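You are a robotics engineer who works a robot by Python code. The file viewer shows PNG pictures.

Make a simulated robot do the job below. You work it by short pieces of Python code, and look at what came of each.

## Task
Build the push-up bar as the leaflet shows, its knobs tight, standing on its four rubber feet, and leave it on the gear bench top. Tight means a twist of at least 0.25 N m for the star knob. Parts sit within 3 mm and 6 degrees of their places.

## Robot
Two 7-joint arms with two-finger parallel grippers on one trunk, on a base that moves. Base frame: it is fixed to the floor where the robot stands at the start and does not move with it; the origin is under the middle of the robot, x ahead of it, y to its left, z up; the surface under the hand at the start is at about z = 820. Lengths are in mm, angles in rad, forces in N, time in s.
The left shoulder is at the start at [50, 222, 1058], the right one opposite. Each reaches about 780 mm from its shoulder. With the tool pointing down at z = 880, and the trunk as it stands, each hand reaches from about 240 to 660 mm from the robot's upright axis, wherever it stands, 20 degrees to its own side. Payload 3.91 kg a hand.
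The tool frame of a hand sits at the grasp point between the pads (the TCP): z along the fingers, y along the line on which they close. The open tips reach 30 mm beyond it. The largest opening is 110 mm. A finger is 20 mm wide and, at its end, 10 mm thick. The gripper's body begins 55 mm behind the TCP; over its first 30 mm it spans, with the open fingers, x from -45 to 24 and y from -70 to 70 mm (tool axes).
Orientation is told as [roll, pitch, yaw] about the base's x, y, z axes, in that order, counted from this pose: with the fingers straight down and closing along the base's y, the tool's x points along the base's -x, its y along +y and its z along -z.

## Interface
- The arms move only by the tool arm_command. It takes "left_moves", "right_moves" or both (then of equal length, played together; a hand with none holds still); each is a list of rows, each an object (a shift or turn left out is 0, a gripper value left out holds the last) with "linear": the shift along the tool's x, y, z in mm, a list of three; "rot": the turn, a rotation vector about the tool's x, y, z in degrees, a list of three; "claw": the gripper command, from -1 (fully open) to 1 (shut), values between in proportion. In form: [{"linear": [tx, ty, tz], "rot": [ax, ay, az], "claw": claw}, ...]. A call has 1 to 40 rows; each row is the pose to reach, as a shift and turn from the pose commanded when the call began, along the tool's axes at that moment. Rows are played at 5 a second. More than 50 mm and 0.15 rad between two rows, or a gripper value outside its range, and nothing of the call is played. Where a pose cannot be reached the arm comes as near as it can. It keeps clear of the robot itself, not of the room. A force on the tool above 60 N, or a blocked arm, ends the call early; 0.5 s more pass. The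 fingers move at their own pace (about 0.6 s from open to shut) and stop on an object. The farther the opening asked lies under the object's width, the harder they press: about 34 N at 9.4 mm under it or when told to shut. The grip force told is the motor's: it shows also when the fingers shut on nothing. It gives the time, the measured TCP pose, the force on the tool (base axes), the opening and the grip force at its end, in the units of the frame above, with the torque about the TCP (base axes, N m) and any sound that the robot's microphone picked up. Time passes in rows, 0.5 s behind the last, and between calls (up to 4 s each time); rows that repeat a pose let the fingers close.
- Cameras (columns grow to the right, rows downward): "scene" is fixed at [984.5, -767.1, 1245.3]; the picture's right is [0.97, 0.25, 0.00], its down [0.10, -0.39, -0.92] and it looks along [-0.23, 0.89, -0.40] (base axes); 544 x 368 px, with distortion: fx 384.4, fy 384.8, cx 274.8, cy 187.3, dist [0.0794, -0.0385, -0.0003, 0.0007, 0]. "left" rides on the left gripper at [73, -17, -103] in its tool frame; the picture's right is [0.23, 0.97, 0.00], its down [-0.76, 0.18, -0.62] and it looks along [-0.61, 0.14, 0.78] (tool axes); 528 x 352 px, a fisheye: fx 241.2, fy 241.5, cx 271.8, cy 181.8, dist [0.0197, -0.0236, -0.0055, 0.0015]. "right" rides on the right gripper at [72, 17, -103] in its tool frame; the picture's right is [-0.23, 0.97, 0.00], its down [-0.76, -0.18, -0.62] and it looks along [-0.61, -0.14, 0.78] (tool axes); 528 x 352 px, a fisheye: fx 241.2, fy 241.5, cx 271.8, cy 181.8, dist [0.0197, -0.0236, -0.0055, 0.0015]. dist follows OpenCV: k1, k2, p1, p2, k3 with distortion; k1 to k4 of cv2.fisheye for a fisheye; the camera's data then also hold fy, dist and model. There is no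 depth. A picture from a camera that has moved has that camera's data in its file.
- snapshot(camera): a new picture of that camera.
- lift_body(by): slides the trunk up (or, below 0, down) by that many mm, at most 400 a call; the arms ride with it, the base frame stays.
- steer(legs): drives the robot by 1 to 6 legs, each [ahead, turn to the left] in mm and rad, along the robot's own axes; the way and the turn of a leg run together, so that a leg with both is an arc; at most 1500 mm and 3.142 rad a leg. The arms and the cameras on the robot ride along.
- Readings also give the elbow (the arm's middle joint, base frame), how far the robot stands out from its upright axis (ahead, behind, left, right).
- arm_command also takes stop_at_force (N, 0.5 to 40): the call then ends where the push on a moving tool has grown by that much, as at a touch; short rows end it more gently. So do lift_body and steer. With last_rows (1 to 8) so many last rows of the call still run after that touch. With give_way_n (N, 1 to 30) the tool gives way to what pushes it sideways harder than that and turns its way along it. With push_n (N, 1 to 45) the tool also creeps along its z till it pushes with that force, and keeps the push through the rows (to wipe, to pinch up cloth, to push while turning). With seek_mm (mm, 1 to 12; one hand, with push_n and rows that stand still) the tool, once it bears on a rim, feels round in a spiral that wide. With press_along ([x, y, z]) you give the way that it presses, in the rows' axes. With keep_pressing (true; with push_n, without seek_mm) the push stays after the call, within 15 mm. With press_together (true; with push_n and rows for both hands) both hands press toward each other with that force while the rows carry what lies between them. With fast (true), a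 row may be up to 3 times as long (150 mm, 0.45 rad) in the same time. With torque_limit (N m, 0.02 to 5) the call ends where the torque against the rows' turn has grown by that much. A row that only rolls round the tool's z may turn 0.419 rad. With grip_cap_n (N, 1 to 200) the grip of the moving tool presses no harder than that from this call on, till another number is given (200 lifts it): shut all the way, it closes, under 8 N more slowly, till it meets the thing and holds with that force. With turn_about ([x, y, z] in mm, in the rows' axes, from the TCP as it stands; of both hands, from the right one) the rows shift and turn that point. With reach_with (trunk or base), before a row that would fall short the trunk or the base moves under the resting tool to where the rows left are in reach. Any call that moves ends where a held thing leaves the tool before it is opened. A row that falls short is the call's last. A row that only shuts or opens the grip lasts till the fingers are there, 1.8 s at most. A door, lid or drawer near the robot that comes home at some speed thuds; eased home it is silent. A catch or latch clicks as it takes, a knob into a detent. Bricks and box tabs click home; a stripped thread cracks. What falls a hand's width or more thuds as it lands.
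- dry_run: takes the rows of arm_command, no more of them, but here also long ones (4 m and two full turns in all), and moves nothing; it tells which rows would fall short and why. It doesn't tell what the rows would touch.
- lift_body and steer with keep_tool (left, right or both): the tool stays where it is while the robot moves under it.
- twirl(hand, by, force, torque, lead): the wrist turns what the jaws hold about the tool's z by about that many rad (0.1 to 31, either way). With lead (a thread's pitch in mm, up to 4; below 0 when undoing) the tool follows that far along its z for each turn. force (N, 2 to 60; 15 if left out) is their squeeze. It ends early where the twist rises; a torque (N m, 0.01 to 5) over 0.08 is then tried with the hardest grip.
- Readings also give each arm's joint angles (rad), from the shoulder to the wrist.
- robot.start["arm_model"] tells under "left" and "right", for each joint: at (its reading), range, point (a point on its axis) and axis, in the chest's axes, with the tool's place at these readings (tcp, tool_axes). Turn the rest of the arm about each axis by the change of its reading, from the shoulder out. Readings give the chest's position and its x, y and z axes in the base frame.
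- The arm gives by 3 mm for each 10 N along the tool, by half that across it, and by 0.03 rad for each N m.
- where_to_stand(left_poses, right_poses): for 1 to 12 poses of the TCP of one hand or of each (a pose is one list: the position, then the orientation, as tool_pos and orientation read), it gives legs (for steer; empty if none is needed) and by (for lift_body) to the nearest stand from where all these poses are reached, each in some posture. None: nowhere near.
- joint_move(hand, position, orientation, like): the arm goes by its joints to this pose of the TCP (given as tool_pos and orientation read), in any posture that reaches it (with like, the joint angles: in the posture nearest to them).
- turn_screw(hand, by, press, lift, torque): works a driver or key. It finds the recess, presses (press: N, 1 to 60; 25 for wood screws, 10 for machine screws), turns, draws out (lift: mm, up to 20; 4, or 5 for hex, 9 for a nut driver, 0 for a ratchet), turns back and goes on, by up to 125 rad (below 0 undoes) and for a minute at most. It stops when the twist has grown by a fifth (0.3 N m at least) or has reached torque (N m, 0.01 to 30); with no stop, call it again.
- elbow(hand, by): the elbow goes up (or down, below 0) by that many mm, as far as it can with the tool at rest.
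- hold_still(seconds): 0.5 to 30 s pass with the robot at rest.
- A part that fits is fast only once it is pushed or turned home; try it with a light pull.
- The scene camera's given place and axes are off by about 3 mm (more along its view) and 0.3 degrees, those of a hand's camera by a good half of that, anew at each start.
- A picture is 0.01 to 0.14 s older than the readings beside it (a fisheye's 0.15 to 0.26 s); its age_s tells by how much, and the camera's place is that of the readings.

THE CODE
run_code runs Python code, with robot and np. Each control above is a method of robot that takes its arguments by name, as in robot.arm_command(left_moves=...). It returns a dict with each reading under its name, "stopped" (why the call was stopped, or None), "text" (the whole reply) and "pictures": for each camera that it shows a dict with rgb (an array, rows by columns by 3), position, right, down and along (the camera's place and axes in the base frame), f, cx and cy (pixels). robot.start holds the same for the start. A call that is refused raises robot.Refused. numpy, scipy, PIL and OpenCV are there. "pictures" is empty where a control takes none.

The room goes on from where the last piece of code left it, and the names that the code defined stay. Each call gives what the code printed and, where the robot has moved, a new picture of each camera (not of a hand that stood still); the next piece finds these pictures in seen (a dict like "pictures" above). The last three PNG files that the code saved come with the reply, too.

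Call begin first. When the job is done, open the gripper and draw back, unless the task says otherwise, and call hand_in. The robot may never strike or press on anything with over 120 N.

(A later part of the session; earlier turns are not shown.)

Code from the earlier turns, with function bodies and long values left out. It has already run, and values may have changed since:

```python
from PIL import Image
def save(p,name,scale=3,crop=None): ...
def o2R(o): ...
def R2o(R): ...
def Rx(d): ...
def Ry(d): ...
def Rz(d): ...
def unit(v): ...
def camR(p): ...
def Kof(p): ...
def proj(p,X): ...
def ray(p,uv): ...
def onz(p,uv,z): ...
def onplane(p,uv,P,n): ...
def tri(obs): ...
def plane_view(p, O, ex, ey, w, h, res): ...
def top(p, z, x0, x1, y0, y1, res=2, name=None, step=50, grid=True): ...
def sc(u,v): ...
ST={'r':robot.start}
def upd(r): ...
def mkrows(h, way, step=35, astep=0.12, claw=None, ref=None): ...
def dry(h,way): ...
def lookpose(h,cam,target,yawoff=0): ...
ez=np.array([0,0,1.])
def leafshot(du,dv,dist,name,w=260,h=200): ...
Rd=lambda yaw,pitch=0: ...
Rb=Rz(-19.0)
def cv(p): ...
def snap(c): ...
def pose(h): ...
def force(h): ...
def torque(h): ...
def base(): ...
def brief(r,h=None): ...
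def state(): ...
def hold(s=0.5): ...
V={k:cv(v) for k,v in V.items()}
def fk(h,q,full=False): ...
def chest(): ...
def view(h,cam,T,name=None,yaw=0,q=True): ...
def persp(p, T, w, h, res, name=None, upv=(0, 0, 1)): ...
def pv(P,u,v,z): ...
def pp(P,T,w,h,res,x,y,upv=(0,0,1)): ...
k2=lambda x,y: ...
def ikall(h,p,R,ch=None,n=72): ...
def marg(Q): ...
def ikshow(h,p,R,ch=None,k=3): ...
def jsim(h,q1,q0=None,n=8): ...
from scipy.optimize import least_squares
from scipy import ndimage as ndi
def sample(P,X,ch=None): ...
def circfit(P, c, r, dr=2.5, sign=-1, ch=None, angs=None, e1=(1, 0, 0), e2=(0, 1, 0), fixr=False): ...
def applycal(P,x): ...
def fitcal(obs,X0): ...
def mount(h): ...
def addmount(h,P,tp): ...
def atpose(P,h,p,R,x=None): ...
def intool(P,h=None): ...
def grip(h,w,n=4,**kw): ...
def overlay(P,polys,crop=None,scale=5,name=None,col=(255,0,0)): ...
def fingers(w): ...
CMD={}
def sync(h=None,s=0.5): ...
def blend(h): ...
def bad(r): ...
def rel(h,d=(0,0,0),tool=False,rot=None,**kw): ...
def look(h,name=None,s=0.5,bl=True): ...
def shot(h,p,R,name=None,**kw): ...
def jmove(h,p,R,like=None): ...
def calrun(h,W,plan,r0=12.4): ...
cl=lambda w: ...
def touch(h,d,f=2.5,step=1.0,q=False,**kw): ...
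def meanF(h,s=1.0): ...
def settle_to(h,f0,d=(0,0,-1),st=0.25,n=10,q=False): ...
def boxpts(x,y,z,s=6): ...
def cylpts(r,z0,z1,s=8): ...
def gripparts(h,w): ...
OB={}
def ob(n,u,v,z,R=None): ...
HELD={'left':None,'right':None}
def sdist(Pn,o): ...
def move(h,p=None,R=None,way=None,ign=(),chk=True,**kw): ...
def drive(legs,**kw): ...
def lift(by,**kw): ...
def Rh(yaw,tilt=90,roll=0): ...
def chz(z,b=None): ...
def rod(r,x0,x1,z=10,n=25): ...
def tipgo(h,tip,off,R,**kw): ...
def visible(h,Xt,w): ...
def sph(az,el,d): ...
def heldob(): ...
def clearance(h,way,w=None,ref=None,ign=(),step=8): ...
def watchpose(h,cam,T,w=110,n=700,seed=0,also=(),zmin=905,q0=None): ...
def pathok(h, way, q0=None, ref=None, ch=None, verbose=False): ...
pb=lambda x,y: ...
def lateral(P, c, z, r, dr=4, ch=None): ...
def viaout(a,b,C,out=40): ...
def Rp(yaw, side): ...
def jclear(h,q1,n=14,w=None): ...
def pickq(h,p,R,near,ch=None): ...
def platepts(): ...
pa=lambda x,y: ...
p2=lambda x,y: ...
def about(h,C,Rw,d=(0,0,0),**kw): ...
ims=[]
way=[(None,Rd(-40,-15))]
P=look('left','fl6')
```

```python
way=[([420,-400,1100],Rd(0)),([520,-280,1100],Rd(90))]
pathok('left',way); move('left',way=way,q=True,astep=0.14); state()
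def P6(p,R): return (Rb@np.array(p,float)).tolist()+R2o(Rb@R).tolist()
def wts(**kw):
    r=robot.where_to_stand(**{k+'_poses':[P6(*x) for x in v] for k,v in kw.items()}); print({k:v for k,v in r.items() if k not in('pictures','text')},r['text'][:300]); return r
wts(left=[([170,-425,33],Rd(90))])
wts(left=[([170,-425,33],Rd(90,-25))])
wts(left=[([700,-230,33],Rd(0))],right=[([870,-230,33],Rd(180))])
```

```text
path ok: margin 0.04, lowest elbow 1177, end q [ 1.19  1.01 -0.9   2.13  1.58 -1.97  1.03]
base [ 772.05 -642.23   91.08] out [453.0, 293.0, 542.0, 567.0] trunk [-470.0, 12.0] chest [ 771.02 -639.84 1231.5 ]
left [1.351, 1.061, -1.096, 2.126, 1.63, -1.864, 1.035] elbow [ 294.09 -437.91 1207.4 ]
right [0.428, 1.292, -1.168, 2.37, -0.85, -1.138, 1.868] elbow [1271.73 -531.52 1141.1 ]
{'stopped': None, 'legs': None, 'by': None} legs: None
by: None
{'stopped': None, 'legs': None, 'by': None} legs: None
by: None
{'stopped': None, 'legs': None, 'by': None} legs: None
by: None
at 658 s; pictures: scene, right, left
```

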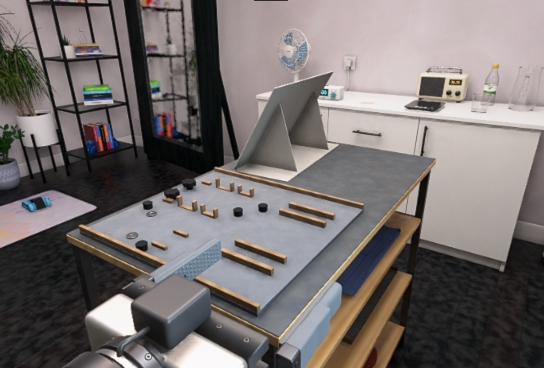

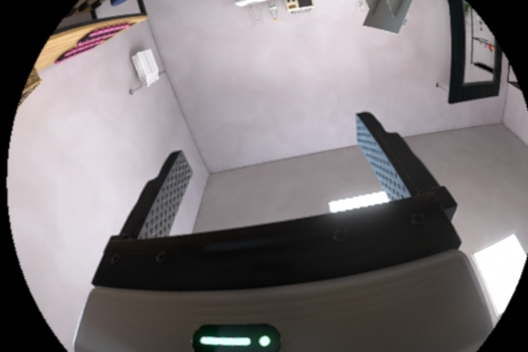

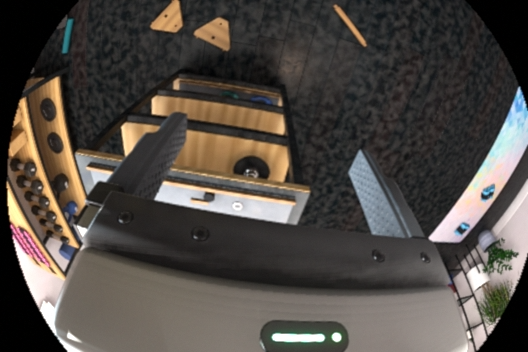

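```python
ob('rack',(1735,2130),(-40,1100),(0,950)); ob('wallU',(2135,2400),(-2000,2000),(0,2500)); ob('wallV',(-2000,2400),(-2200,-1865),(0,2500)); ob('scale',(1750,2070),(-610,-290),(0,30))
ob('cabinet',(-300,1250),(1650,2200),(0,950))
FL={'plate1':(785,-230,115),'plate2':(1020,-290,115),'brace':(170,-425,130),'sleeve':(1740,-240,115),'bar':(2120,-790,145)}
def capsule(a,b,r):
    d=unit(b-a); e=unit(np.cross(d,[0.3,0.5,0.81])); f=np.cross(d,e); t=np.linspace(0,2*np.pi,10,endpoint=False)
    return np.array([p+r*(np.cos(k)*e+np.sin(k)*f) for p in np.linspace(a-d*r*0.7,b+d*r*0.7,12) for k in t])
def robotpts():
    c,C=chest(); out={}
    for h in ('left','right'):
        p,R=pose(h); _,_,pts,_=fk(h,ST['r'][h+'_joint angles'],True); pts=c+pts@C.T
        g=np.vstack(list(gripparts(h,ST['r'][h+'_grip_width']).values()))[::3]
        if HELD[h] is not None: g=np.vstack([g,HELD[h]])
        out[h+'hand']=p+g@R.T; out[h+'arm']=np.vstack([capsule(pts[1],pts[3],70),capsule(pts[3],pts[5],60)])
    b=base(); t=np.linspace(0,2*np.pi,40,endpoint=False)
    out['base']=np.array([[b[0]+293*np.cos(k),b[1]+293*np.sin(k),z] for k in t for z in (100,400,700)])
    return out
def sweep(legs,dz=0):
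    pts=robotpts(); b=base(); B0=b.copy(); best={}
    for a,t in legs:
        n=max(1,int(max(abs(a)/15,abs(t)/2.5)))
        for i in range(n):
            hd=np.radians(b[2]+t/n/2); b=b+[a/n*np.cos(hd),a/n*np.sin(hd),t/n]
            M=Rz(b[2]-B0[2])
            for pn,X in pts.items():
                Wp=(X-[B0[0],B0[1],0])@M.T+[b[0],b[1],0 if pn=='base' else dz*(i+1)/n]; c=Wp.mean(0); rad=np.linalg.norm(Wp-c,axis=1).max()
                for on,o in OB.items():
                    if on.startswith('held_') or sdist(c[None],o)>rad+60: continue
                    d=sdist(Wp,o); k=pn+':'+on
                    if d<best.get(k,50): best[k]=d
            for s in (-1,1):
                wc=np.array(b[:2])+Rz(b[2])[:2,:2]@[0,165*s]
                for fn,(u,v,r) in FL.items():
                    q=np.abs(Rz(b[2])[:2,:2].T@(np.array([u,v])-wc))-[60,35]; d=np.linalg.norm(np.maximum(q,0))-r; k='wheel:'+fn
                    if d<best.get(k,50): best[k]=d
    return {k:round(float(v)) for k,v in sorted(best.items(),key=lambda t:t[1])},b
_drive=drive
def drive(legs,ign=(),m=15,**kw):
    c,b=sweep(legs); c={k:v for k,v in c.items() if k not in ign and k.split(':')[1] not in ign}
    if c and min(c.values())<m: raise RuntimeError(f'sweep {c}')
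    if c: print('  sweep near',c)
    r=_drive(legs,**kw)
    for l in r['text'].split('\n'):
        if 'sound' in l.lower() or 'heard' in l.lower() or 'bump' in l.lower(): print('  |',l)
    return r
_lift=lift
def lift(by,ign=(),**kw):
    if not kw.get('keep_tool'):
        c,b=sweep([[0.01,0]],dz=by); c2,_=sweep([[0.01,0]],dz=by/2); c={k:v for k,v in {**c2,**c}.items() if not k.startswith(('wheel','base')) and k.split(':')[1] not in ign}
        if c and min(c.values())<8: raise RuntimeError(f'lift {c}')
    return _lift(by,**kw)
ob('floor',(-3000,3000),(-3000,3000),(-200,0))
drive([[-400,0]])
lift(-400); lift(-68); state(); brief(ST['r'])
```

```text
base [  777.47 -1034.54    91.02] out [453.0, 293.0, 542.0, 568.0]
chest z 833.9 [-73.0, 409.0]
chest z 763.0 [-5.0, 477.0]
base [  777.47 -1034.54    91.02] out [453.0, 293.0, 542.0, 568.0] trunk [-5.0, 477.0] chest [  779.61 -1039.2    763.  ]
left [1.354, 1.065, -1.1, 2.128, 1.63, -1.861, 1.031] elbow [ 301.99 -838.04  735.2 ]
right [0.431, 1.292, -1.168, 2.37, -0.846, -1.138, 1.868] elbow [1281.81 -928.15  676.2 ]
left p [ 526.7 -680.7  631.6] z [ 0.  0. -1.] x [ 0. -1. -0.] F [ 0.2 -0.7  0.5] T [-0.    0.01  0.02] w 109.3 g 0.0
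right p [1035.4 -611.4  585.9] z [-0.01  1.    0.  ] x [ 0.  0. -1.] F [-0.8 -1.   0.4] T [-0.01 -0.01  0.  ] w 109.7 g 0.1
at 669 s; pictures: scene, right, left
```

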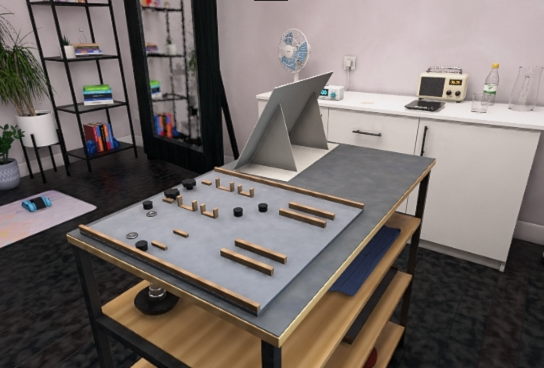

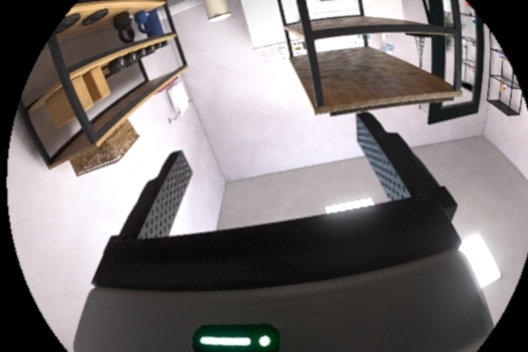

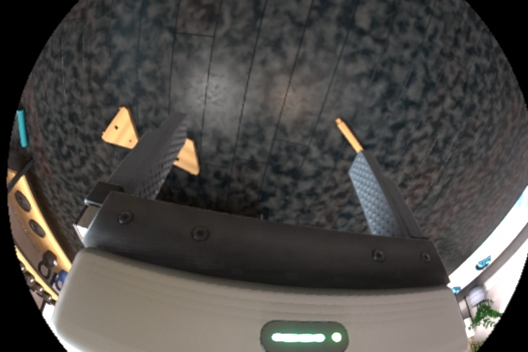

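```python
lift(-4)
def RP(x,y,z):
    c,C=chest(); p=c+C@np.array([x,y,0.]); p[2]=z; return p
def RR(R): return chest()[1]@R
def dry(h,way):
    rows=mkrows(h,way,step=60,astep=0.2,ref=CMD[h]); r=robot.dry_run(**{h+'_moves':rows}); return r['text'],len(rows)
for x,y in ((250,222),(200,350),(50,440),(180,300),(250,120),(50,380)):
    t,n=dry('left',[(RP(x+60,y+40,300),RR(Rd(0))),(RP(x,y,33),None)]); print((x,y),n,t[:420].replace('\n',' / ')); ikshow('left',RP(x,y,33),RR(Rd(0)),k=1)
move('left',RP(400,300,450),RR(Rd(-130,-25)),astep=0.14); P=look('left','legs')
```

```text
chest z 759.3 [-1.0, 481.0]
(250, 222) 11 left hand would fall short: row 8, 9, 10, 11 (row 8: the arm would meet the robot's body; short by 40.0 mm and 0.0 rad; no clear posture reaches the last pose from here; with reach_with the robot looks for a place from which the rows are in reach)
  q [ 0.26  0.27 -1.21  0.58  0.7  -0.53  0.57] m 0.55 elbow [ 493. -914.  479.]
(200, 350) 12 every row is in reach
  q [-0.03  0.21  0.07  0.6   0.38 -0.62 -0.38] m 0.57 elbow [ 491. -984.  468.]
(50, 440) 13 every row is in reach
  q [-0.25  0.36  0.14  0.47  1.01 -0.46 -1.01] m 0.44 elbow [  448. -1045.   486.]
(180, 300) 12 left hand would fall short: row 11, 12 (row 11: the arm would meet the robot's body; short by 37.0 mm and 0.0 rad; no clear posture reaches the last pose from here; with reach_with the robot looks for a place from which the rows are in reach)
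  q [ 0.09  0.49 -1.16  0.78  0.68 -0.44  0.57] m 0.74 elbow [ 430. -964.  490.]
(250, 120) 11 left hand would fall short: row 6, 7, 8, 9, 10, 11 (row 6: the arm would meet the robot's body; short by 39.0 mm and 0.0 rad; no clear posture reaches the last pose from here; with reach_with the robot looks for a place from which the rows are in reach)
  q [ 0.25 -0.   -1.04  0.41  0.4  -0.58  0.69] m 0.38 elbow [ 572. -909.  474.]
(50, 380) 13 every row is in reach
  q [-0.37  0.43 -0.34  0.76  0.81 -0.36 -0.29] m 0.72 elbow [  438. -1076.   498.]
left p [ 470.  -644.1  449.9] z [ 0.33 -0.27 -0.91] x [-0.7   0.57 -0.42] F [ 0.4 -0.9 -0.4] T [-0.02  0.03 -0.02] w 109.3 g 0.1
at 675 s; pictures: scene, right, left
```

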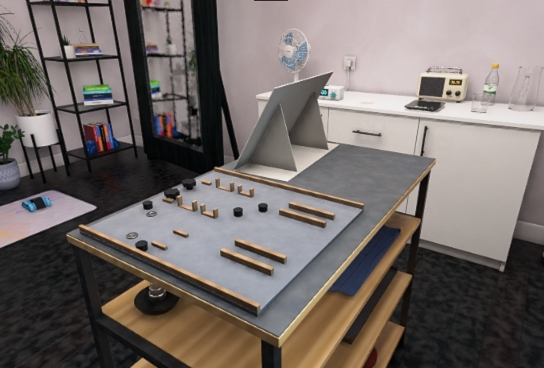

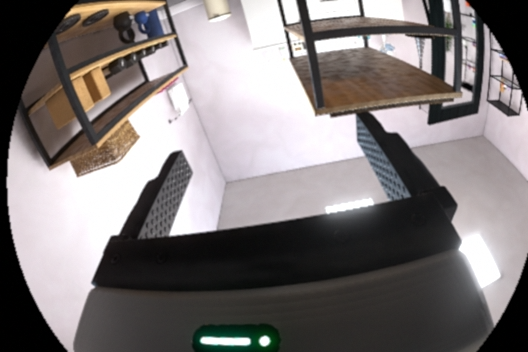

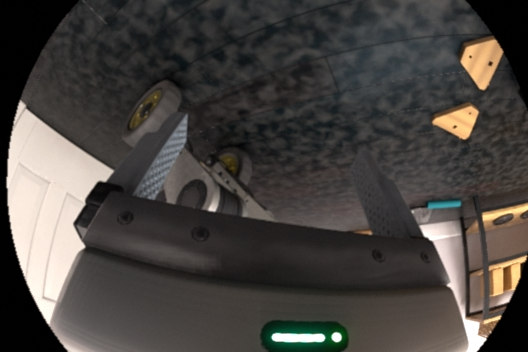

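```python
def tryfloor(h,x,y,yaw,th,z=43):
    R=RR(Rd(yaw,th)); p=RP(x,y,z); Q,E=ikall(h,p,R)
    t,n=dry(h,[(RP(x+60,y+np.sign(y)*50,300),R),(p,None)])
    k=marg(Q).argmax() if len(Q) else None
    print((x,y,yaw,th),t[:230].replace('\n',' / '),'' if k is None else (Q[k],round(marg(Q[k]),2)))
move('left',RP(330,380,400),RR(Rd(-160,10)),q=True); state()
for a in ((115,400,159.5,30),(140,400,159.5,30),(140,420,159.5,25),(115,385,180,30),(140,440,-135,30),(60,460,-90,30)): tryfloor('left',*a)
```

```text
base [  777.47 -1034.54    91.02] out [453.0, 293.0, 578.0, 567.0] trunk [-1.0, 481.0] chest [  778.91 -1039.65   761.2 ]
left [0.705, 1.447, -1.297, 2.054, 1.005, -1.019, -2.018] elbow [ 262.22 -958.13  720.8 ]
right [0.428, 1.29, -1.169, 2.367, -0.853, -1.138, 1.869] elbow [1280.7  -930.44  672.3 ]
(115, 400, 159.5, 30) left hand would fall short: row 9 (row 9: the arm is stretched; short by 4.0 mm and 0.0 rad; no clear posture reaches the last pose from here; with reach_with the robot looks for a place from which the rows are in reach) 
(140, 400, 159.5, 30) left hand would fall short: row 9 (row 9: the arm is stretched; short by 4.0 mm and 0.0 rad; no clear posture reaches the last pose from here; with reach_with the robot looks for a place from which the rows are in reach) 
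(140, 420, 159.5, 25) every row is in reach 
(115, 385, 180, 30) every row is in reach (array([-0.22,  0.47, -0.86,  0.49, -2.38, -0.43,  0.2 ]), np.float64(0.46))
(140, 440, -135, 30) every row is in reach (array([-0.24,  0.25,  0.1 ,  0.56, -2.  , -0.11, -0.37]), np.float64(0.52))
(60, 460, -90, 30) every row is in reach (array([-0.28,  0.23,  0.11,  0.59, -0.74, -0.41, -0.91]), np.float64(0.56))
at 677 s; pictures: scene, left
```

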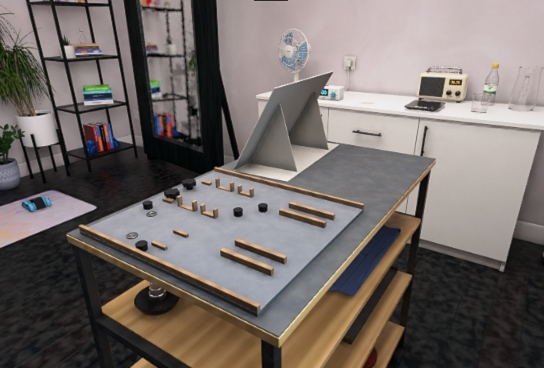

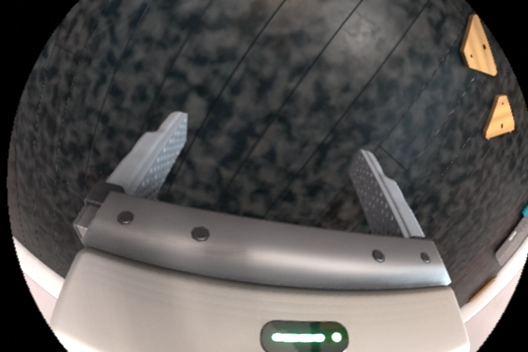

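```python
pr,Rr=RP(280,-380,400),RR(Rd(0))
qa=pickq('right',pr,Rr,[0.5,1.2,-1.2,2.0,-1.5,0.9,0.5]); jclear('right',qa)
qb=pickq('right',pr,Rr,[0.5,1.2,-1.2,2.0,1.0,-1.0,1.0]); jclear('right',qb)
way=[(RP(380,-330,520),RR(Rd(0,-45))),(pr,Rr)]; pathok('right',way)
```

```text
q [ 0.51  1.52 -1.14  2.1  -1.96  1.06 -2.48] m 0.42 elbow [1296. -956.  737.]
tcp box [ 950. -753.  400.] [1154. -610.  586.] elbow box [1282. -957.  678.] [1296. -933.  737.] {}
q [ 0.51  1.52 -1.14  2.1   1.18 -1.06  0.67] m 0.42 elbow [1296. -956.  737.]
tcp box [1053. -753.  399.] [1161. -609.  560.] elbow box [1282. -957.  678.] [1296. -933.  737.] {}
path ok: margin 0.06, lowest elbow 690, end q [-0.92  2.32 -0.17  2.1   1.31 -0.32  1.04]
at 677 s; pictures: none, as the robot has not moved
```

```python
jmove('right',pr,Rr,qb)
def goto(u,v,hd,back=False,**kw):
    b=base(); d=np.array([u,v])-b[:2]; a=np.degrees(np.arctan2(d[1],d[0]))+(180 if back else 0); wr=lambda x:(x+180)%360-180
    L=np.linalg.norm(d)
    legs=[[0,wr(a-b[2])],[-L if back else L,0]]
    if hd is not None: legs.append([0,wr(hd-a)])
    return drive([l for l in legs if abs(l[0])>1 or abs(l[1])>0.3],**kw)
goto(823,-728,-28)
move('left',RP(200,400,330),RR(Rd(185,15)),q=True)
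goto(470,-540,None,back=True)
P=look('left','f1'); top(P,18,600,1200,-480,-60,2.2,'a.png',step=20); state()
```

```text
right p [1153.4 -752.8  400.4] z [-0.  0. -1.] x [ 0.02 -1.   -0.  ] F [-0.6 -0.2  0. ] T [0.   0.02 0.04] w 109.7 g 0.0
  q [0.522, 1.524, -1.15, 2.101, 1.18, -1.061, 0.67] elbow [1295. -957.  738.]
base [ 824.05 -735.8   -29.64] out [400.0, 293.0, 578.0, 581.0]
Traceback (most recent call last):
  File "code98", line 11, in <module>
    goto(470,-540,None,back=True)
    ~~~~^^^^^^^^^^^^^^^^^^^^^^^^^
  File "code98", line 8, in goto
    return drive([l for l in legs if abs(l[0])>1 or abs(l[1])>0.3],**kw)
  File "code94", line 40, in drive
    if c and min(c.values())<m: raise RuntimeError(f'sweep {c}')
                                ^^^^^^^^^^^^^^^^^^^^^^^^^^^^^^^^
RuntimeError: sweep {'leftarm:bench': -13, 'leftarm:mat': 21, 'leftarm:railR': 23}
at 690 s; pictures: scene, right, left
```

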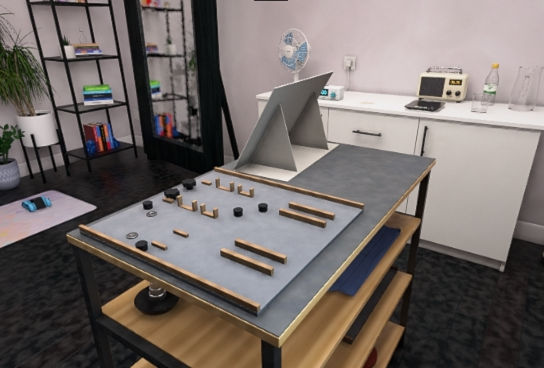

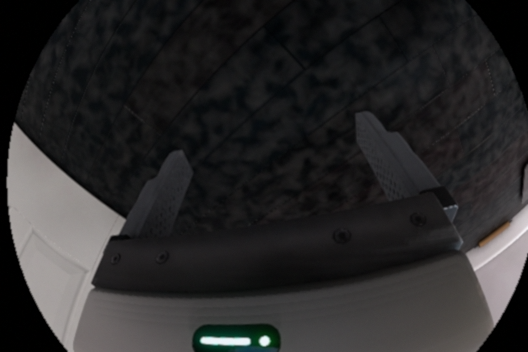

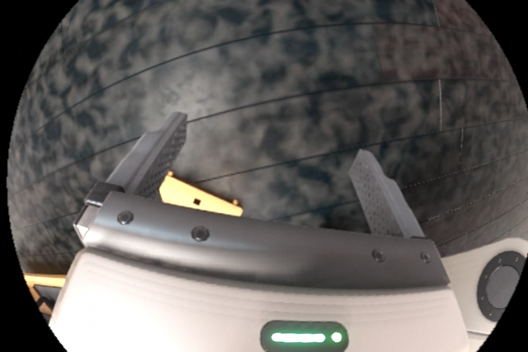

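```python
move('left',RP(140,410,150),RR(Rd(185,15)),q=True); state()
b=base(); print(sweep([[-400,0]]))
Q,E=ikall('left',*CMD['left'],n=24); c,C=chest()
for q,e in zip(Q,E):
    if q[4]>-1 and q[5]<0: print(q,((e-c)@C).round())
```

```text
base [ 824.05 -735.8   -29.64] out [328.0, 293.0, 538.0, 580.0] trunk [-3.0, 480.0] chest [ 823.69 -734.76  761.2 ]
left [0.07, 1.115, -1.534, 1.44, -0.442, -0.377, -1.084] elbow [1112.97 -347.8   610.8 ]
right [0.52, 1.524, -1.15, 2.101, 1.178, -1.061, 0.672] elbow [  631.03 -1221.72   737.2 ]
({'leftarm:bench': 21}, array([ 476.4 , -537.96,  -29.64]))
[-0.62  0.22  0.36  1.44  0.63 -0.71  2.65] [-104.  295. -245.]
[-0.67  0.39  0.18  1.44  0.64 -0.6   2.88] [-105.  338. -227.]
[-0.66  0.72 -0.23  1.44  0.5  -0.41 -2.79] [ -73.  416. -190.]
[-0.57  0.88 -0.5   1.44  0.28 -0.34 -2.35] [ -42.  446. -174.]
[-0.39  1.02 -0.84  1.44 -0.04 -0.32 -1.81] [  -2.  467. -161.]
[-0.09  1.1  -1.31  1.44 -0.34 -0.35 -1.28] [  42.  478. -153.]
[ 0.29  1.1  -1.84  1.44 -0.53 -0.43 -0.86] [  88.  478. -148.]
[ 0.59  1.01 -2.31  1.44 -0.62 -0.53 -0.54] [ 133.  467. -149.]
[ 0.64 -0.07  2.39  1.44 -0.21 -1.11  0.91] [ 215.  217. -248.]
[ 0.51 -0.18  2.17  1.44 -0.1  -1.14  1.1 ] [ 184.  186. -264.]
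[ 0.35 -0.26  1.94  1.44  0.01 -1.15  1.29] [ 145.  165. -277.]
[ 0.18 -0.3   1.69  1.44  0.13 -1.13  1.48] [ 100.  154. -286.]
[ 0.01 -0.3   1.44  1.44  0.24 -1.1   1.68] [  54.  154. -290.]
[-0.17 -0.25  1.2   1.44  0.34 -1.05  1.87] [   9.  165. -290.]
[-0.32 -0.17  0.96  1.44  0.44 -0.98  2.06] [ -32.  187. -285.]
[-0.45 -0.06  0.75  1.44  0.52 -0.9   2.25] [ -66.  217. -275.]
[-0.55  0.07  0.55  1.44  0.59 -0.81  2.44] [ -90.  254. -261.]
[ 2.75  2.12  2.3   1.44 -0.04 -0.32 -1.81] [  -2.  467. -161.]
at 692 s; pictures: scene, left
```

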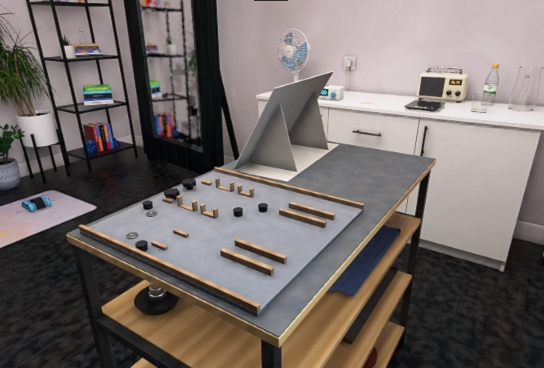

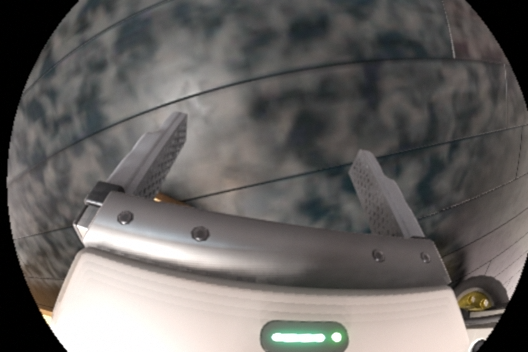

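```python
move('left',RP(140,405,115),RR(Rd(185,12)),q=True)
drive([[-95,0]]); P=look('left','f2'); im1=top(P,18,900,1160,-420,-160,3,step=20)
drive([[-290,0]]); P=look('left','f1'); im2=top(P,18,660,920,-380,-120,3,step=20)
Image.fromarray(np.hstack([im1,im2])).save('a.png'); state(); brief(ST['r'],'left')
```

```text
base [ 741.23 -687.86  -30.1 ] out [328.0, 293.0, 520.0, 581.0]
  sweep near {'leftarm:bench': 47}
base [ 490.83 -543.94  -29.82] out [328.0, 293.0, 520.0, 581.0]
base [ 490.45 -543.75  -29.82] out [328.0, 293.0, 520.0, 581.0] trunk [-3.0, 480.0] chest [ 490.53 -545.84  760.2 ]
left [0.122, 0.998, -1.593, 1.271, -0.342, -0.309, -1.143] elbow [ 783.17 -178.76  584.  ]
right [0.52, 1.524, -1.15, 2.101, 1.178, -1.061, 0.672] elbow [  297.24 -1032.48   739.8 ]
left p [ 813.4 -261.7  117.3] z [ 0.19 -0.09 -0.98] x [ 0.89 -0.41  0.21] F [ 0.   0.9 -0.2] T [-0.    0.01  0.03] w 109.3 g 0.1
at 698 s; pictures: scene, right, left, a.png
```

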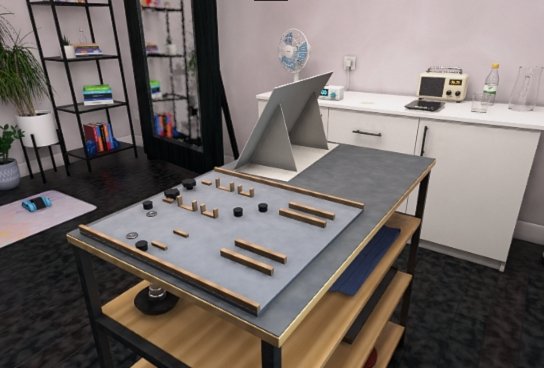

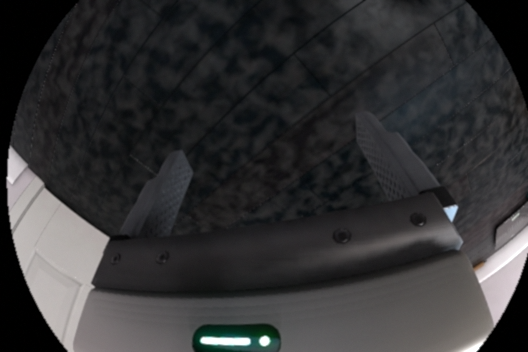

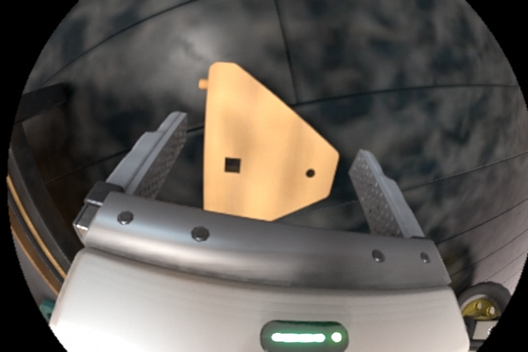

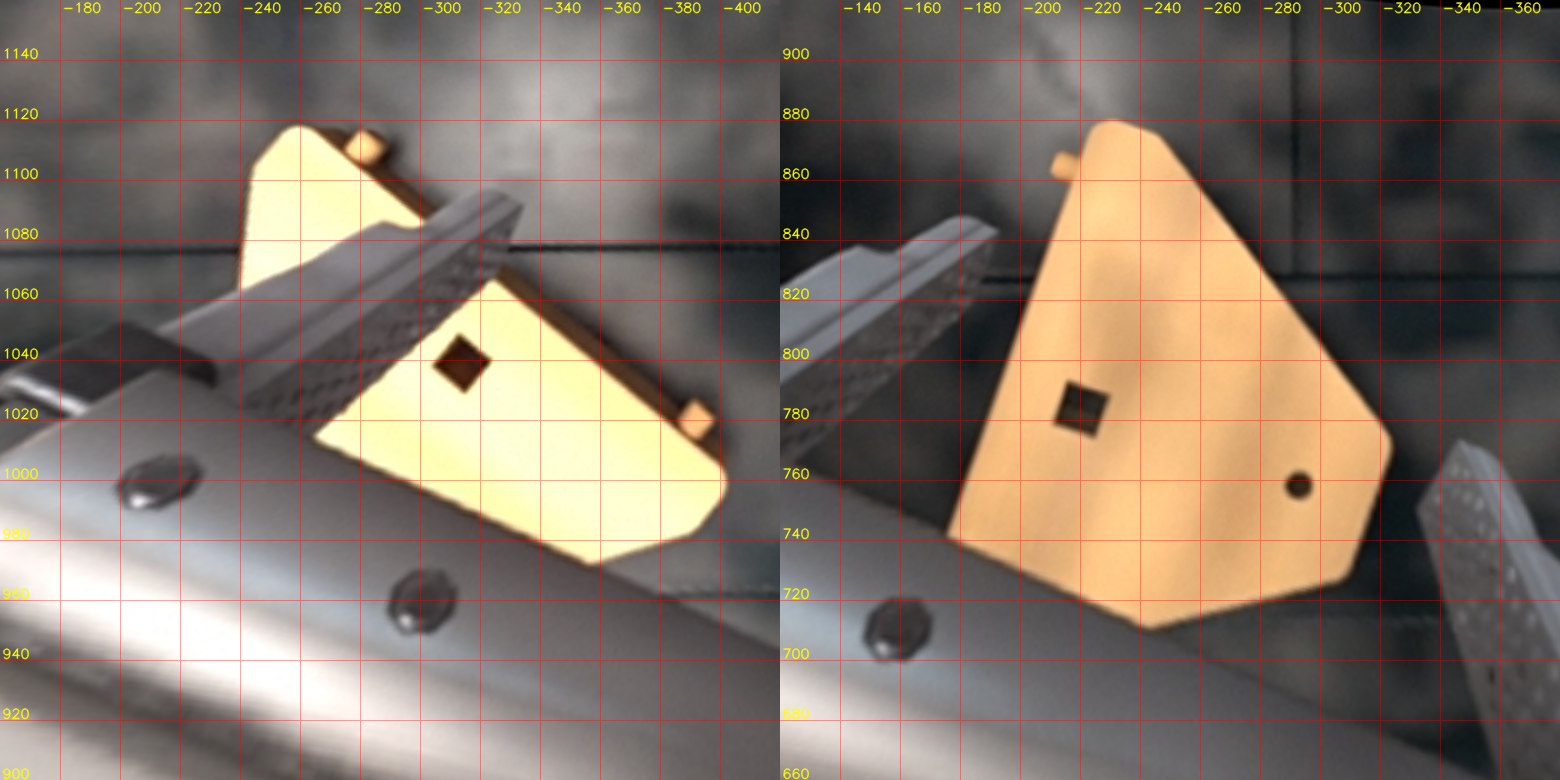

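```python
def plateedges(x,z):
    # x: mortise u,v, heading of the centre line (deg). returns points and outward normals
    a=np.radians(x[2]); n=np.array([np.cos(a),np.sin(a),0]); e=np.array([-n[1],n[0],0]); M=np.array([x[0],x[1],z]); Pn=[];N=[]
    for t in np.linspace(-5,5,6):
        for d,o in ((n,e),(-n,e),(e,n),(-e,n)): Pn.append(M+d*7.5+o*t); N.append(-d)
    for t in np.linspace(0,2*np.pi,16,endpoint=False):
        d=n*np.cos(t)+e*np.sin(t); Pn.append(M+77*n+4.5*d); N.append(-d)
    return np.array(Pn),np.array(N)
def platefit(P,x,z,rng=2.5):
    x=np.array(x,float)
    for it in range(4):
        Pn,N=plateedges(x,z); ts=np.arange(-rng,rng,0.05)
        g=sample(P,Pn[:,None]+ts[None,:,None]*N[:,None],(0.6,0.4,0)); d=-np.gradient(ndi.gaussian_filter1d(g,4,axis=1),axis=1); obs=Pn+ts[d.argmax(1)][:,None]*N
        def res(y):
            Q,N2=plateedges(y[:3],z); M=np.array([y[0],y[1],z]); return ((obs-(M+(Q-M)*y[3]))*N2).sum(1)-y[4]
        f=least_squares(res,np.r_[x,1,0],loss='soft_l1',f_scale=0.2); x=f.x[:3]
    print('plate',x,'scale %.4f bias %.2f res %.2f'%(f.x[3],f.x[4],np.median(abs(f.fun)))); return x
def hookpose(x,z,th=30,side=1,depth=6.5):
    a=np.radians(x[2]); n=np.array([np.cos(a),np.sin(a),0]); e=side*np.array([-n[1],n[0],0]); t=np.radians(th)
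    zt=np.sin(t)*e-np.cos(t)*ez; xt=np.cos(t)*e+np.sin(t)*ez; R=np.stack([xt,np.cross(zt,xt),zt],1)
    off=-7.5+15*np.sin(t)**2
    c0=np.array([x[0],x[1],z-depth])+n*54.95+e*off
    return c0+10*xt-29.5*zt,R
x1=platefit(V['f1'],[783.7,-220.4,-109.4],18)
ph,Rhk=hookpose(x1,18); print(ph,Rhk)
print(dry('left',[(ph+[0,0,40],Rhk),(ph,None)])); ikshow('left',ph,Rhk,k=2)
```

```text
plate [ 783.59 -220.44 -109.39] scale 0.9998 bias 0.12 res 0.12
[ 756.06 -269.01   42.05] [[ 0.82 -0.33  0.47]
 [-0.29 -0.94 -0.17]
 [ 0.5   0.   -0.87]]
('every row is in reach', 3)
  q [-0.31  0.44 -0.75  0.6  -2.08 -0.41 -0.03] m 0.56 elbow [ 641. -243.  494.]
  q [-0.16  0.52 -1.32  0.6  -1.51 -0.56 -0.11] m 0.56 elbow [ 676. -245.  495.]
at 698 s; pictures: scene
```

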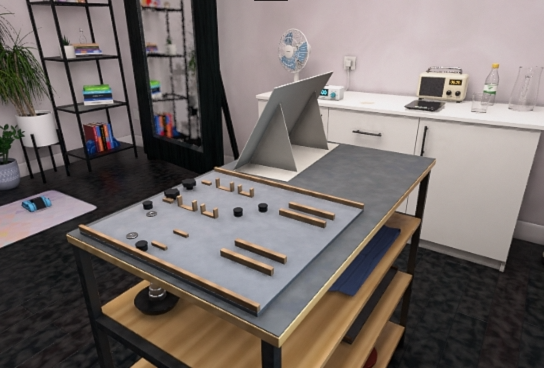

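```python
move('left',ph+[0,0,45],Rhk,claw=cl(99.5),q=True,astep=0.08); move('left',ph+[0,0,16],step=10,q=True)
P=look('left'); x1=platefit(P,x1,18); print(ST['r']['left_grip_width'],CMD['left'][0],pose('left')[0])
def tw(h,polys): p,R=CMD[h]; return [[p+R@np.array(x_,float) for x_ in f] for f in polys]
overlay(P,tw('left',fingers(ST['r']['left_grip_width'])),(140,70,420,230),5,'a.png')
```

```text
plate [ 783.9  -220.66 -109.54] scale 0.9965 bias -0.10 res 0.10
99.4 [ 756.08 -269.07   58.33] [ 756.14 -269.19   58.9 ]
at 701 s; pictures: scene, left, a.png
```

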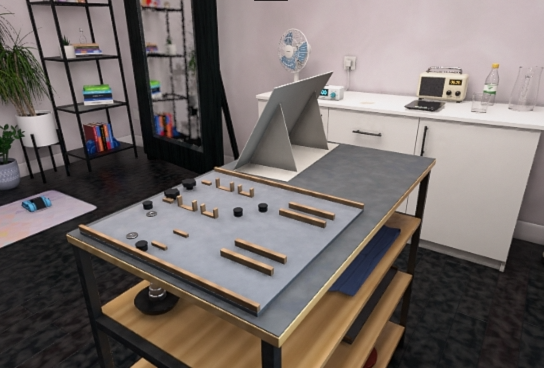

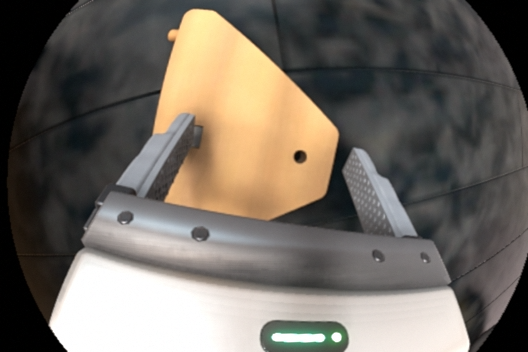

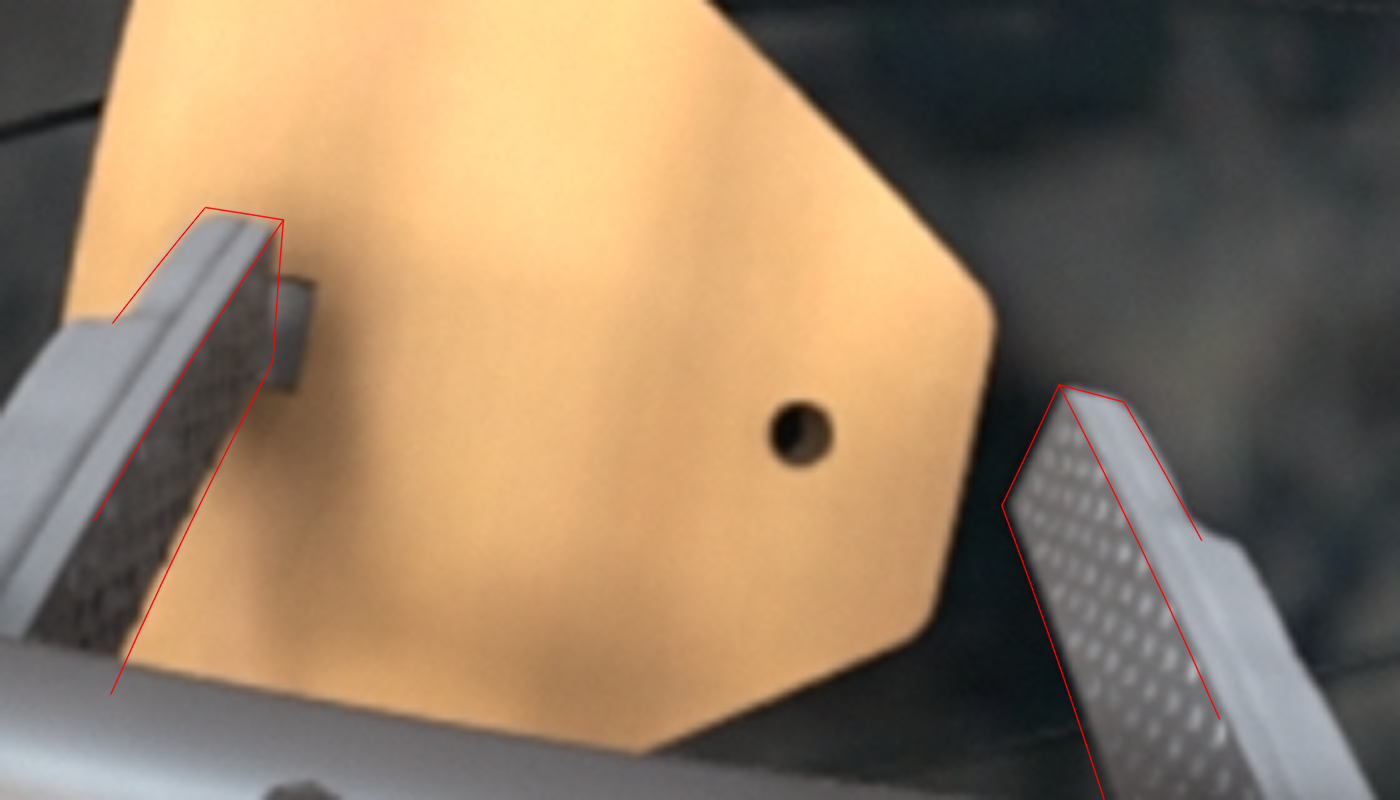

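```python
x1=np.array([783.75,-220.55,-109.45]); ph,Rhk=hookpose(x1,18)
move('left',ph+[0,0,12],Rhk,q=True); hold(0.5)
touch('left',[0,0,-15],3,0.6); print('expected',ph)
P=look('left',bl=False); overlay(P,tw('left',fingers(ST['r']['left_grip_width'])),(140,70,420,230),5,'a.png')
```

```text
touch: STOP stopped in row 22 (left hand): the force on the tool changed by as much as was asked; the  cmd [ 756.2 -269.1   41.5]
left p [ 755.5 -267.5   41.6] z [ 0.47 -0.16 -0.87] x [ 0.81 -0.29  0.5 ] F [-0.  -0.2  2.5] T [ 0.07 -0.05  0.04] w 99.4 g 0.0
expected [ 756.17 -269.09   42.05]
at 708 s; pictures: scene, left, a.png
```

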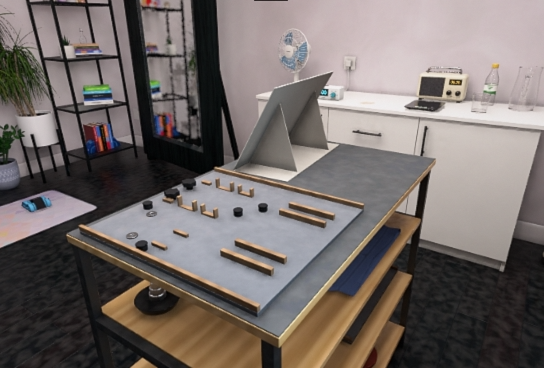

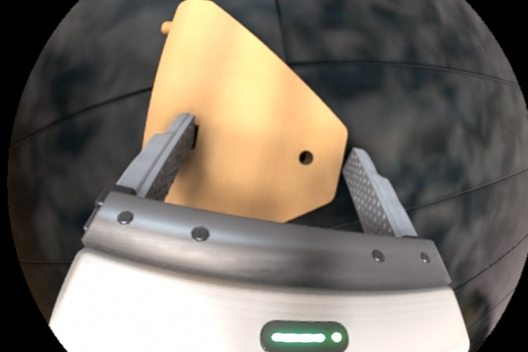

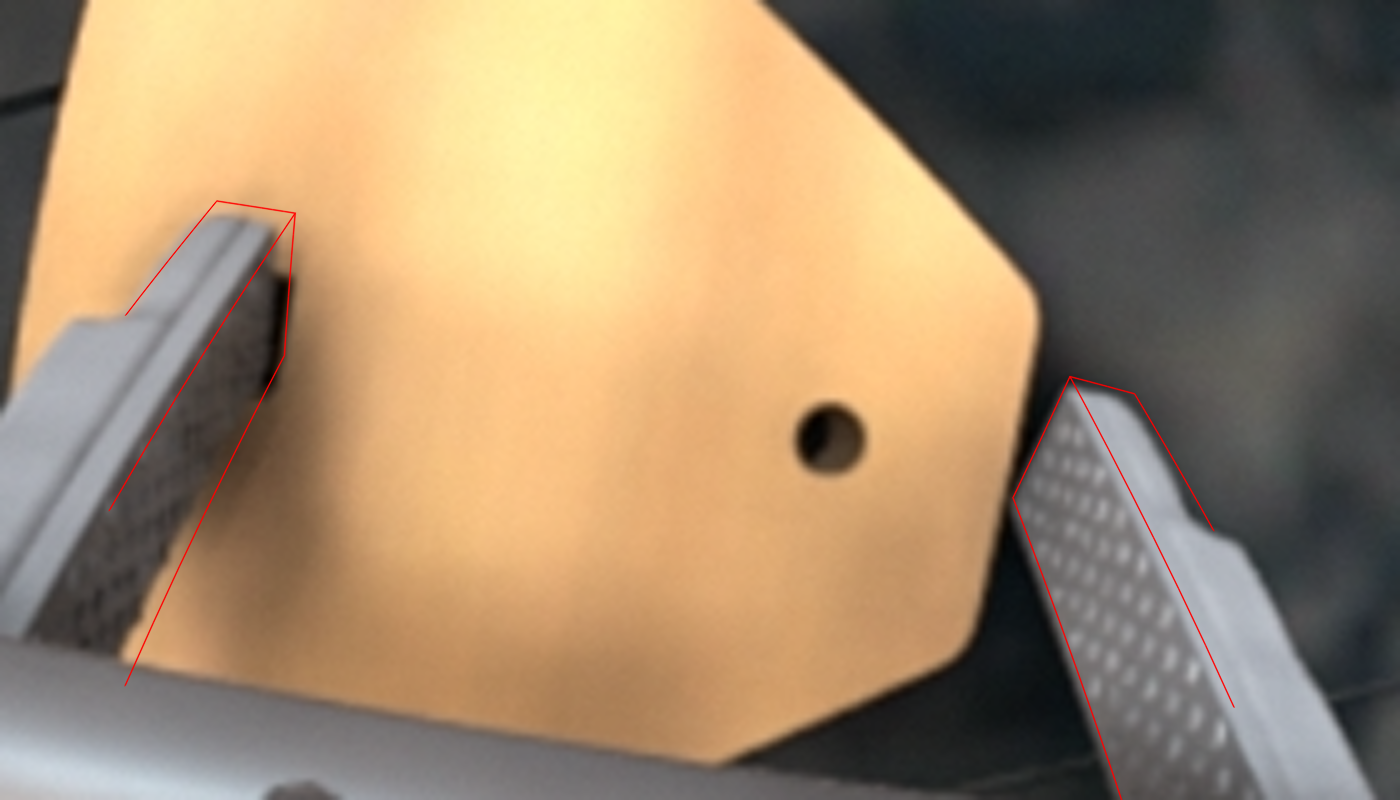

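```python
grip('left',80,8,grip_cap_n=18)
for dz in (3,9): rel('left',[0,0,dz],step=2,chk=False,extra=1)
P1=look('left'); print(force('left'),torque('left'))
hold(15); P2=look('left'); print(force('left'),torque('left'),ST['r']['left_grip_width'])
save(np.hstack([P1['rgb'][0:230,130:400],P2['rgb'][0:230,130:400]]),'a.png',2.5); print(np.abs(P1['rgb'].astype(float)-P2['rgb']).mean())
```

```text
left p [ 755.3 -267.4   41.6] z [ 0.47 -0.17 -0.86] x [ 0.81 -0.29  0.5 ] F [ 1.2 -1.3  2. ] T [ 0.17 -0.18 -0.04] w 94.1 g 17.2
left p [ 756.4 -267.4   43.8] z [ 0.47 -0.17 -0.87] x [ 0.82 -0.29  0.5 ] F [-0.   0.9 -1.6] T [-0.02  0.07  0.  ] w 94.1 g 17.0
left p [ 755.3 -267.1   53.3] z [ 0.47 -0.17 -0.87] x [ 0.82 -0.29  0.5 ] F [-0.2  1.  -2.5] T [-0.05  0.02  0.01] w 94.1 g 17.1
[-0.18 -1.33 -1.2 ] [-0.07  0.07  0.01]
[-0.29  0.53 -1.8 ] [-0.03  0.03  0.01] 94.1
4.737140581955923
at 729 s; pictures: scene, left, a.png
```

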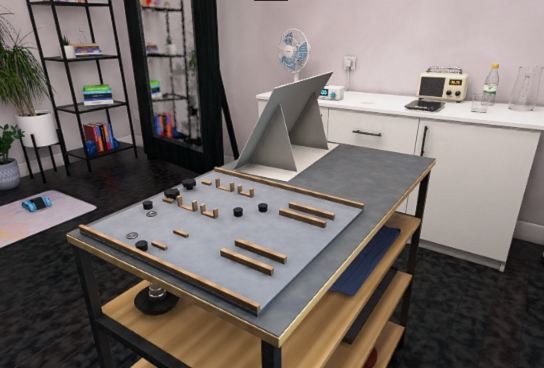

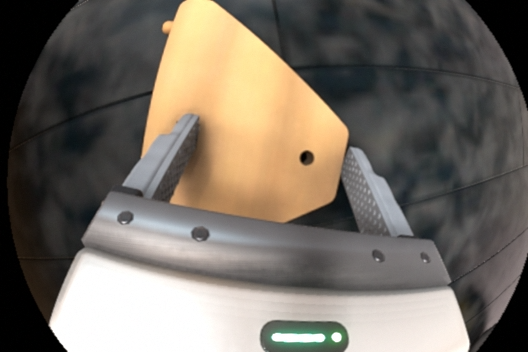

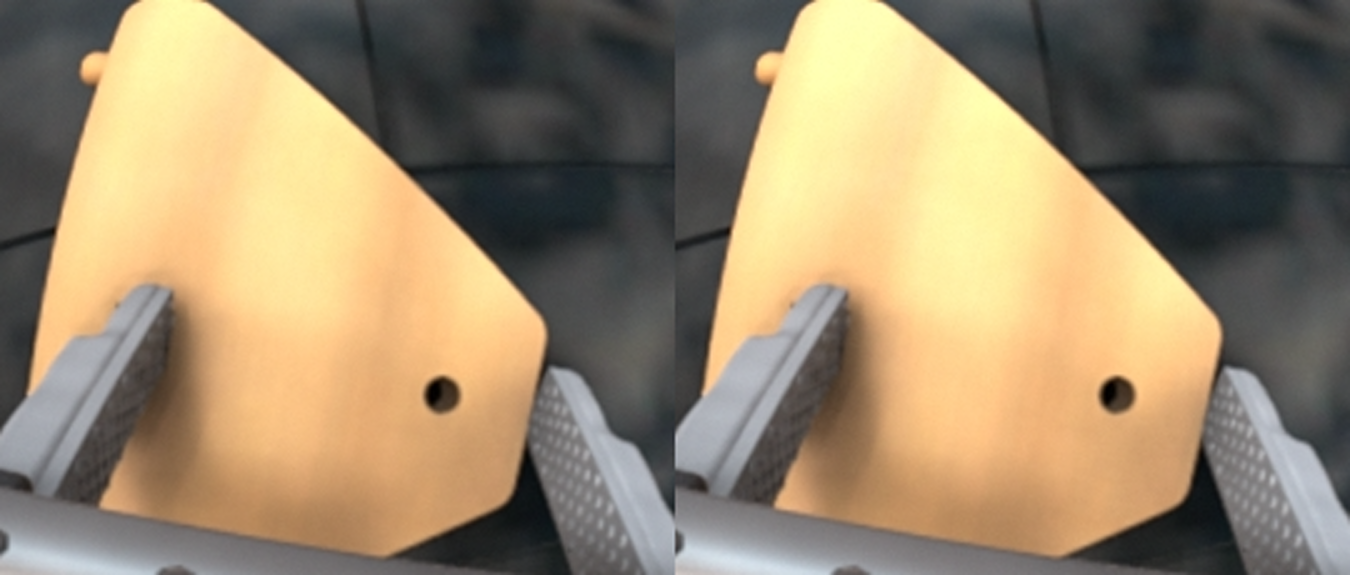

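```python
def plateheld(h,x,z):
    a=np.radians(x[2]); n=np.array([np.cos(a),np.sin(a),0]); e=np.array([-n[1],n[0],0]); q=platepts(); p,R=CMD[h]
    Wp=np.vstack([np.array([x[0],x[1],zz])+q[:,:1]*e+(q[:,1:]-28.1)*n for zz in (z,z-18)]); return (Wp-p)@R
HELD['left']=plateheld('left',x1,18+12); del FL['plate1']
rel('left',[0,0,45],step=8,chk=False)
move('right',RP(110,-420,160),RR(Rd(0)),q=True)
drive([[250,0]]); 
goto(632,-516,112)
state(); brief(ST['r'])
P=look('right'); top(P,18,900,1160,-420,-160,3,'a.png',step=20)
```

```text
left p [ 755.  -267.4   99.2] z [ 0.47 -0.17 -0.87] x [ 0.82 -0.29  0.5 ] F [-0.   0.4 -1.9] T [-0.07  0.05 -0.01] w 94.1 g 16.5
base [ 706.   -672.49  -29.76] out [293.0, 293.0, 487.0, 547.0]
base [ 635.86 -508.7   109.41] out [293.0, 293.0, 487.0, 547.0]
base [ 635.86 -508.7   109.41] out [293.0, 293.0, 487.0, 547.0] trunk [-3.0, 480.0] chest [ 639.85 -509.23  760.7 ]
left [-0.312, 0.785, -1.185, 1.127, -1.203, -0.6, -0.546] elbow [ 248.83 -658.15  543.4 ]
right [0.01, 1.171, -1.389, 1.485, 0.511, -0.365, 1.016] elbow [1082.88 -291.43  626.9 ]
left p [ 260.1 -548.1   99.4] z [-0.25  0.44 -0.86] x [-0.43  0.75  0.5 ] F [ 0.4 -0.4 -2.5] T [ 0.   -0.06  0.01] w 94.1 g 17.2
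right p [ 999.9 -266.5  161.6] z [ 0.  0. -1.] x [ 0.33 -0.94 -0.  ] F [-0.2  1.  -0.3] T [0.01 0.01 0.01] w 109.7 g 0.0
at 744 s; pictures: scene, right, left, a.png
```

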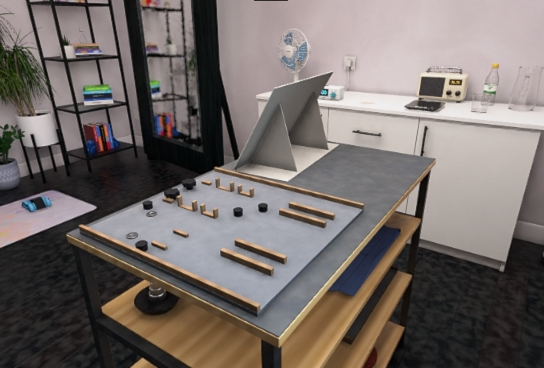

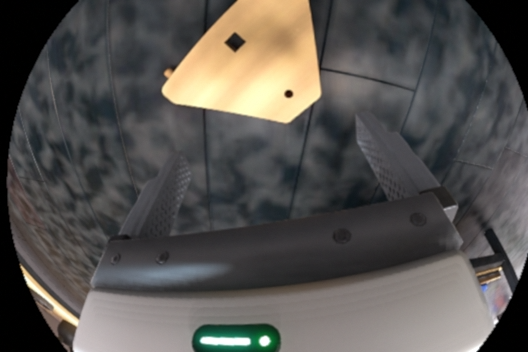

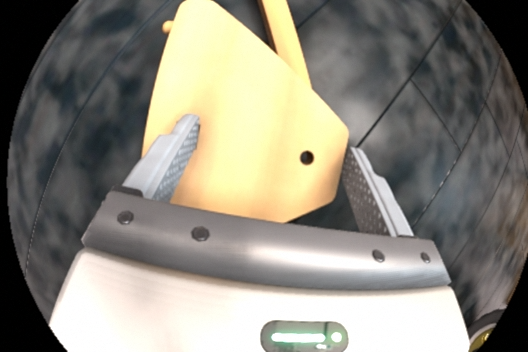

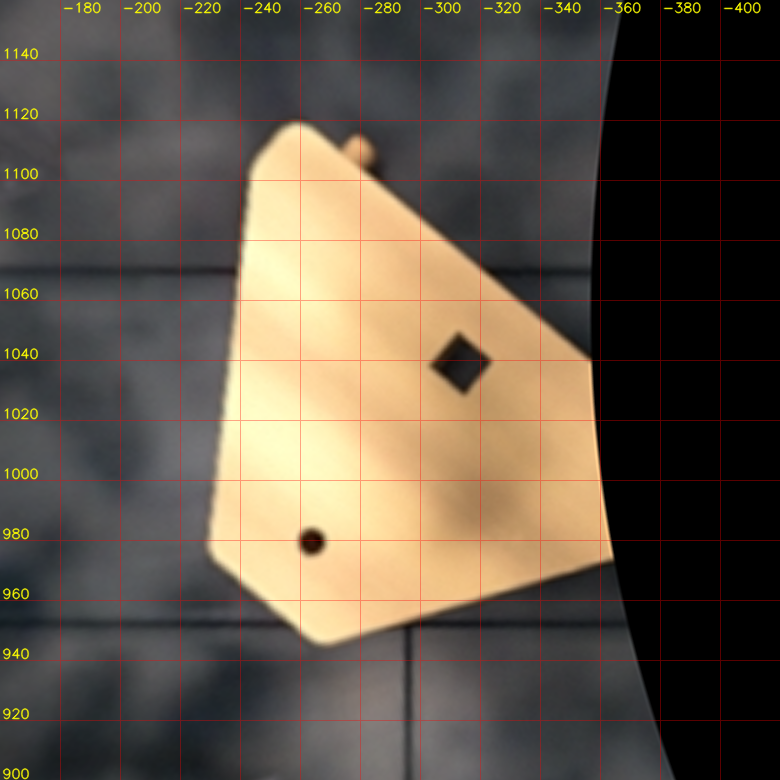

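```python
x2=platefit(P,[1039,-313.5,140.2],18)
ph,Rhk=hookpose(x2,18,side=-1); print(ph,Rhk)
yaw=np.degrees(np.arctan2(-Rhk[1,0],-Rhk[0,0])); print(yaw)
for mid in (Rd(170),Rd(-10)):
    way=[([1000,-270,140],mid),([1000,-270,130],Rd(yaw,0)),(ph+[0,0,50],Rhk),(ph,None)]
    if mid is not None: pathok('right',way)
    print(dry('right',way))
```

```text
plate [1038.77 -313.71  140.02] scale 1.0062 bias 0.20 res 0.11
[ 990.34 -285.95   42.05] [[ 0.56  0.77  0.32]
 [ 0.66 -0.64  0.38]
 [ 0.5   0.   -0.87]]
-129.9775282352696
path ok: margin 0.67, lowest elbow 492, end q [-0.18  0.49 -1.06  0.71 -0.67 -0.6  -0.36]
("right hand would fall short: row 16 (row 16: the arm would meet the robot's body; short by 50.0 mm and 0.017 rad; no clear posture reaches the last pose from here; with reach_with the robot looks for a place from which the rows are in reach)", 16)
path ok: margin 0.00, lowest elbow 466, end q [-0.26 -0.06  0.78  0.71  0.49  0.03  2.95]
("right hand would fall short: row 26 (row 26: the arm would meet the robot's body; short by 49.0 mm and 0.017 rad; no clear posture reaches the last pose from here; with reach_with the robot looks for a place from which the rows are in reach)", 26)
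at 744 s; pictures: scene
```

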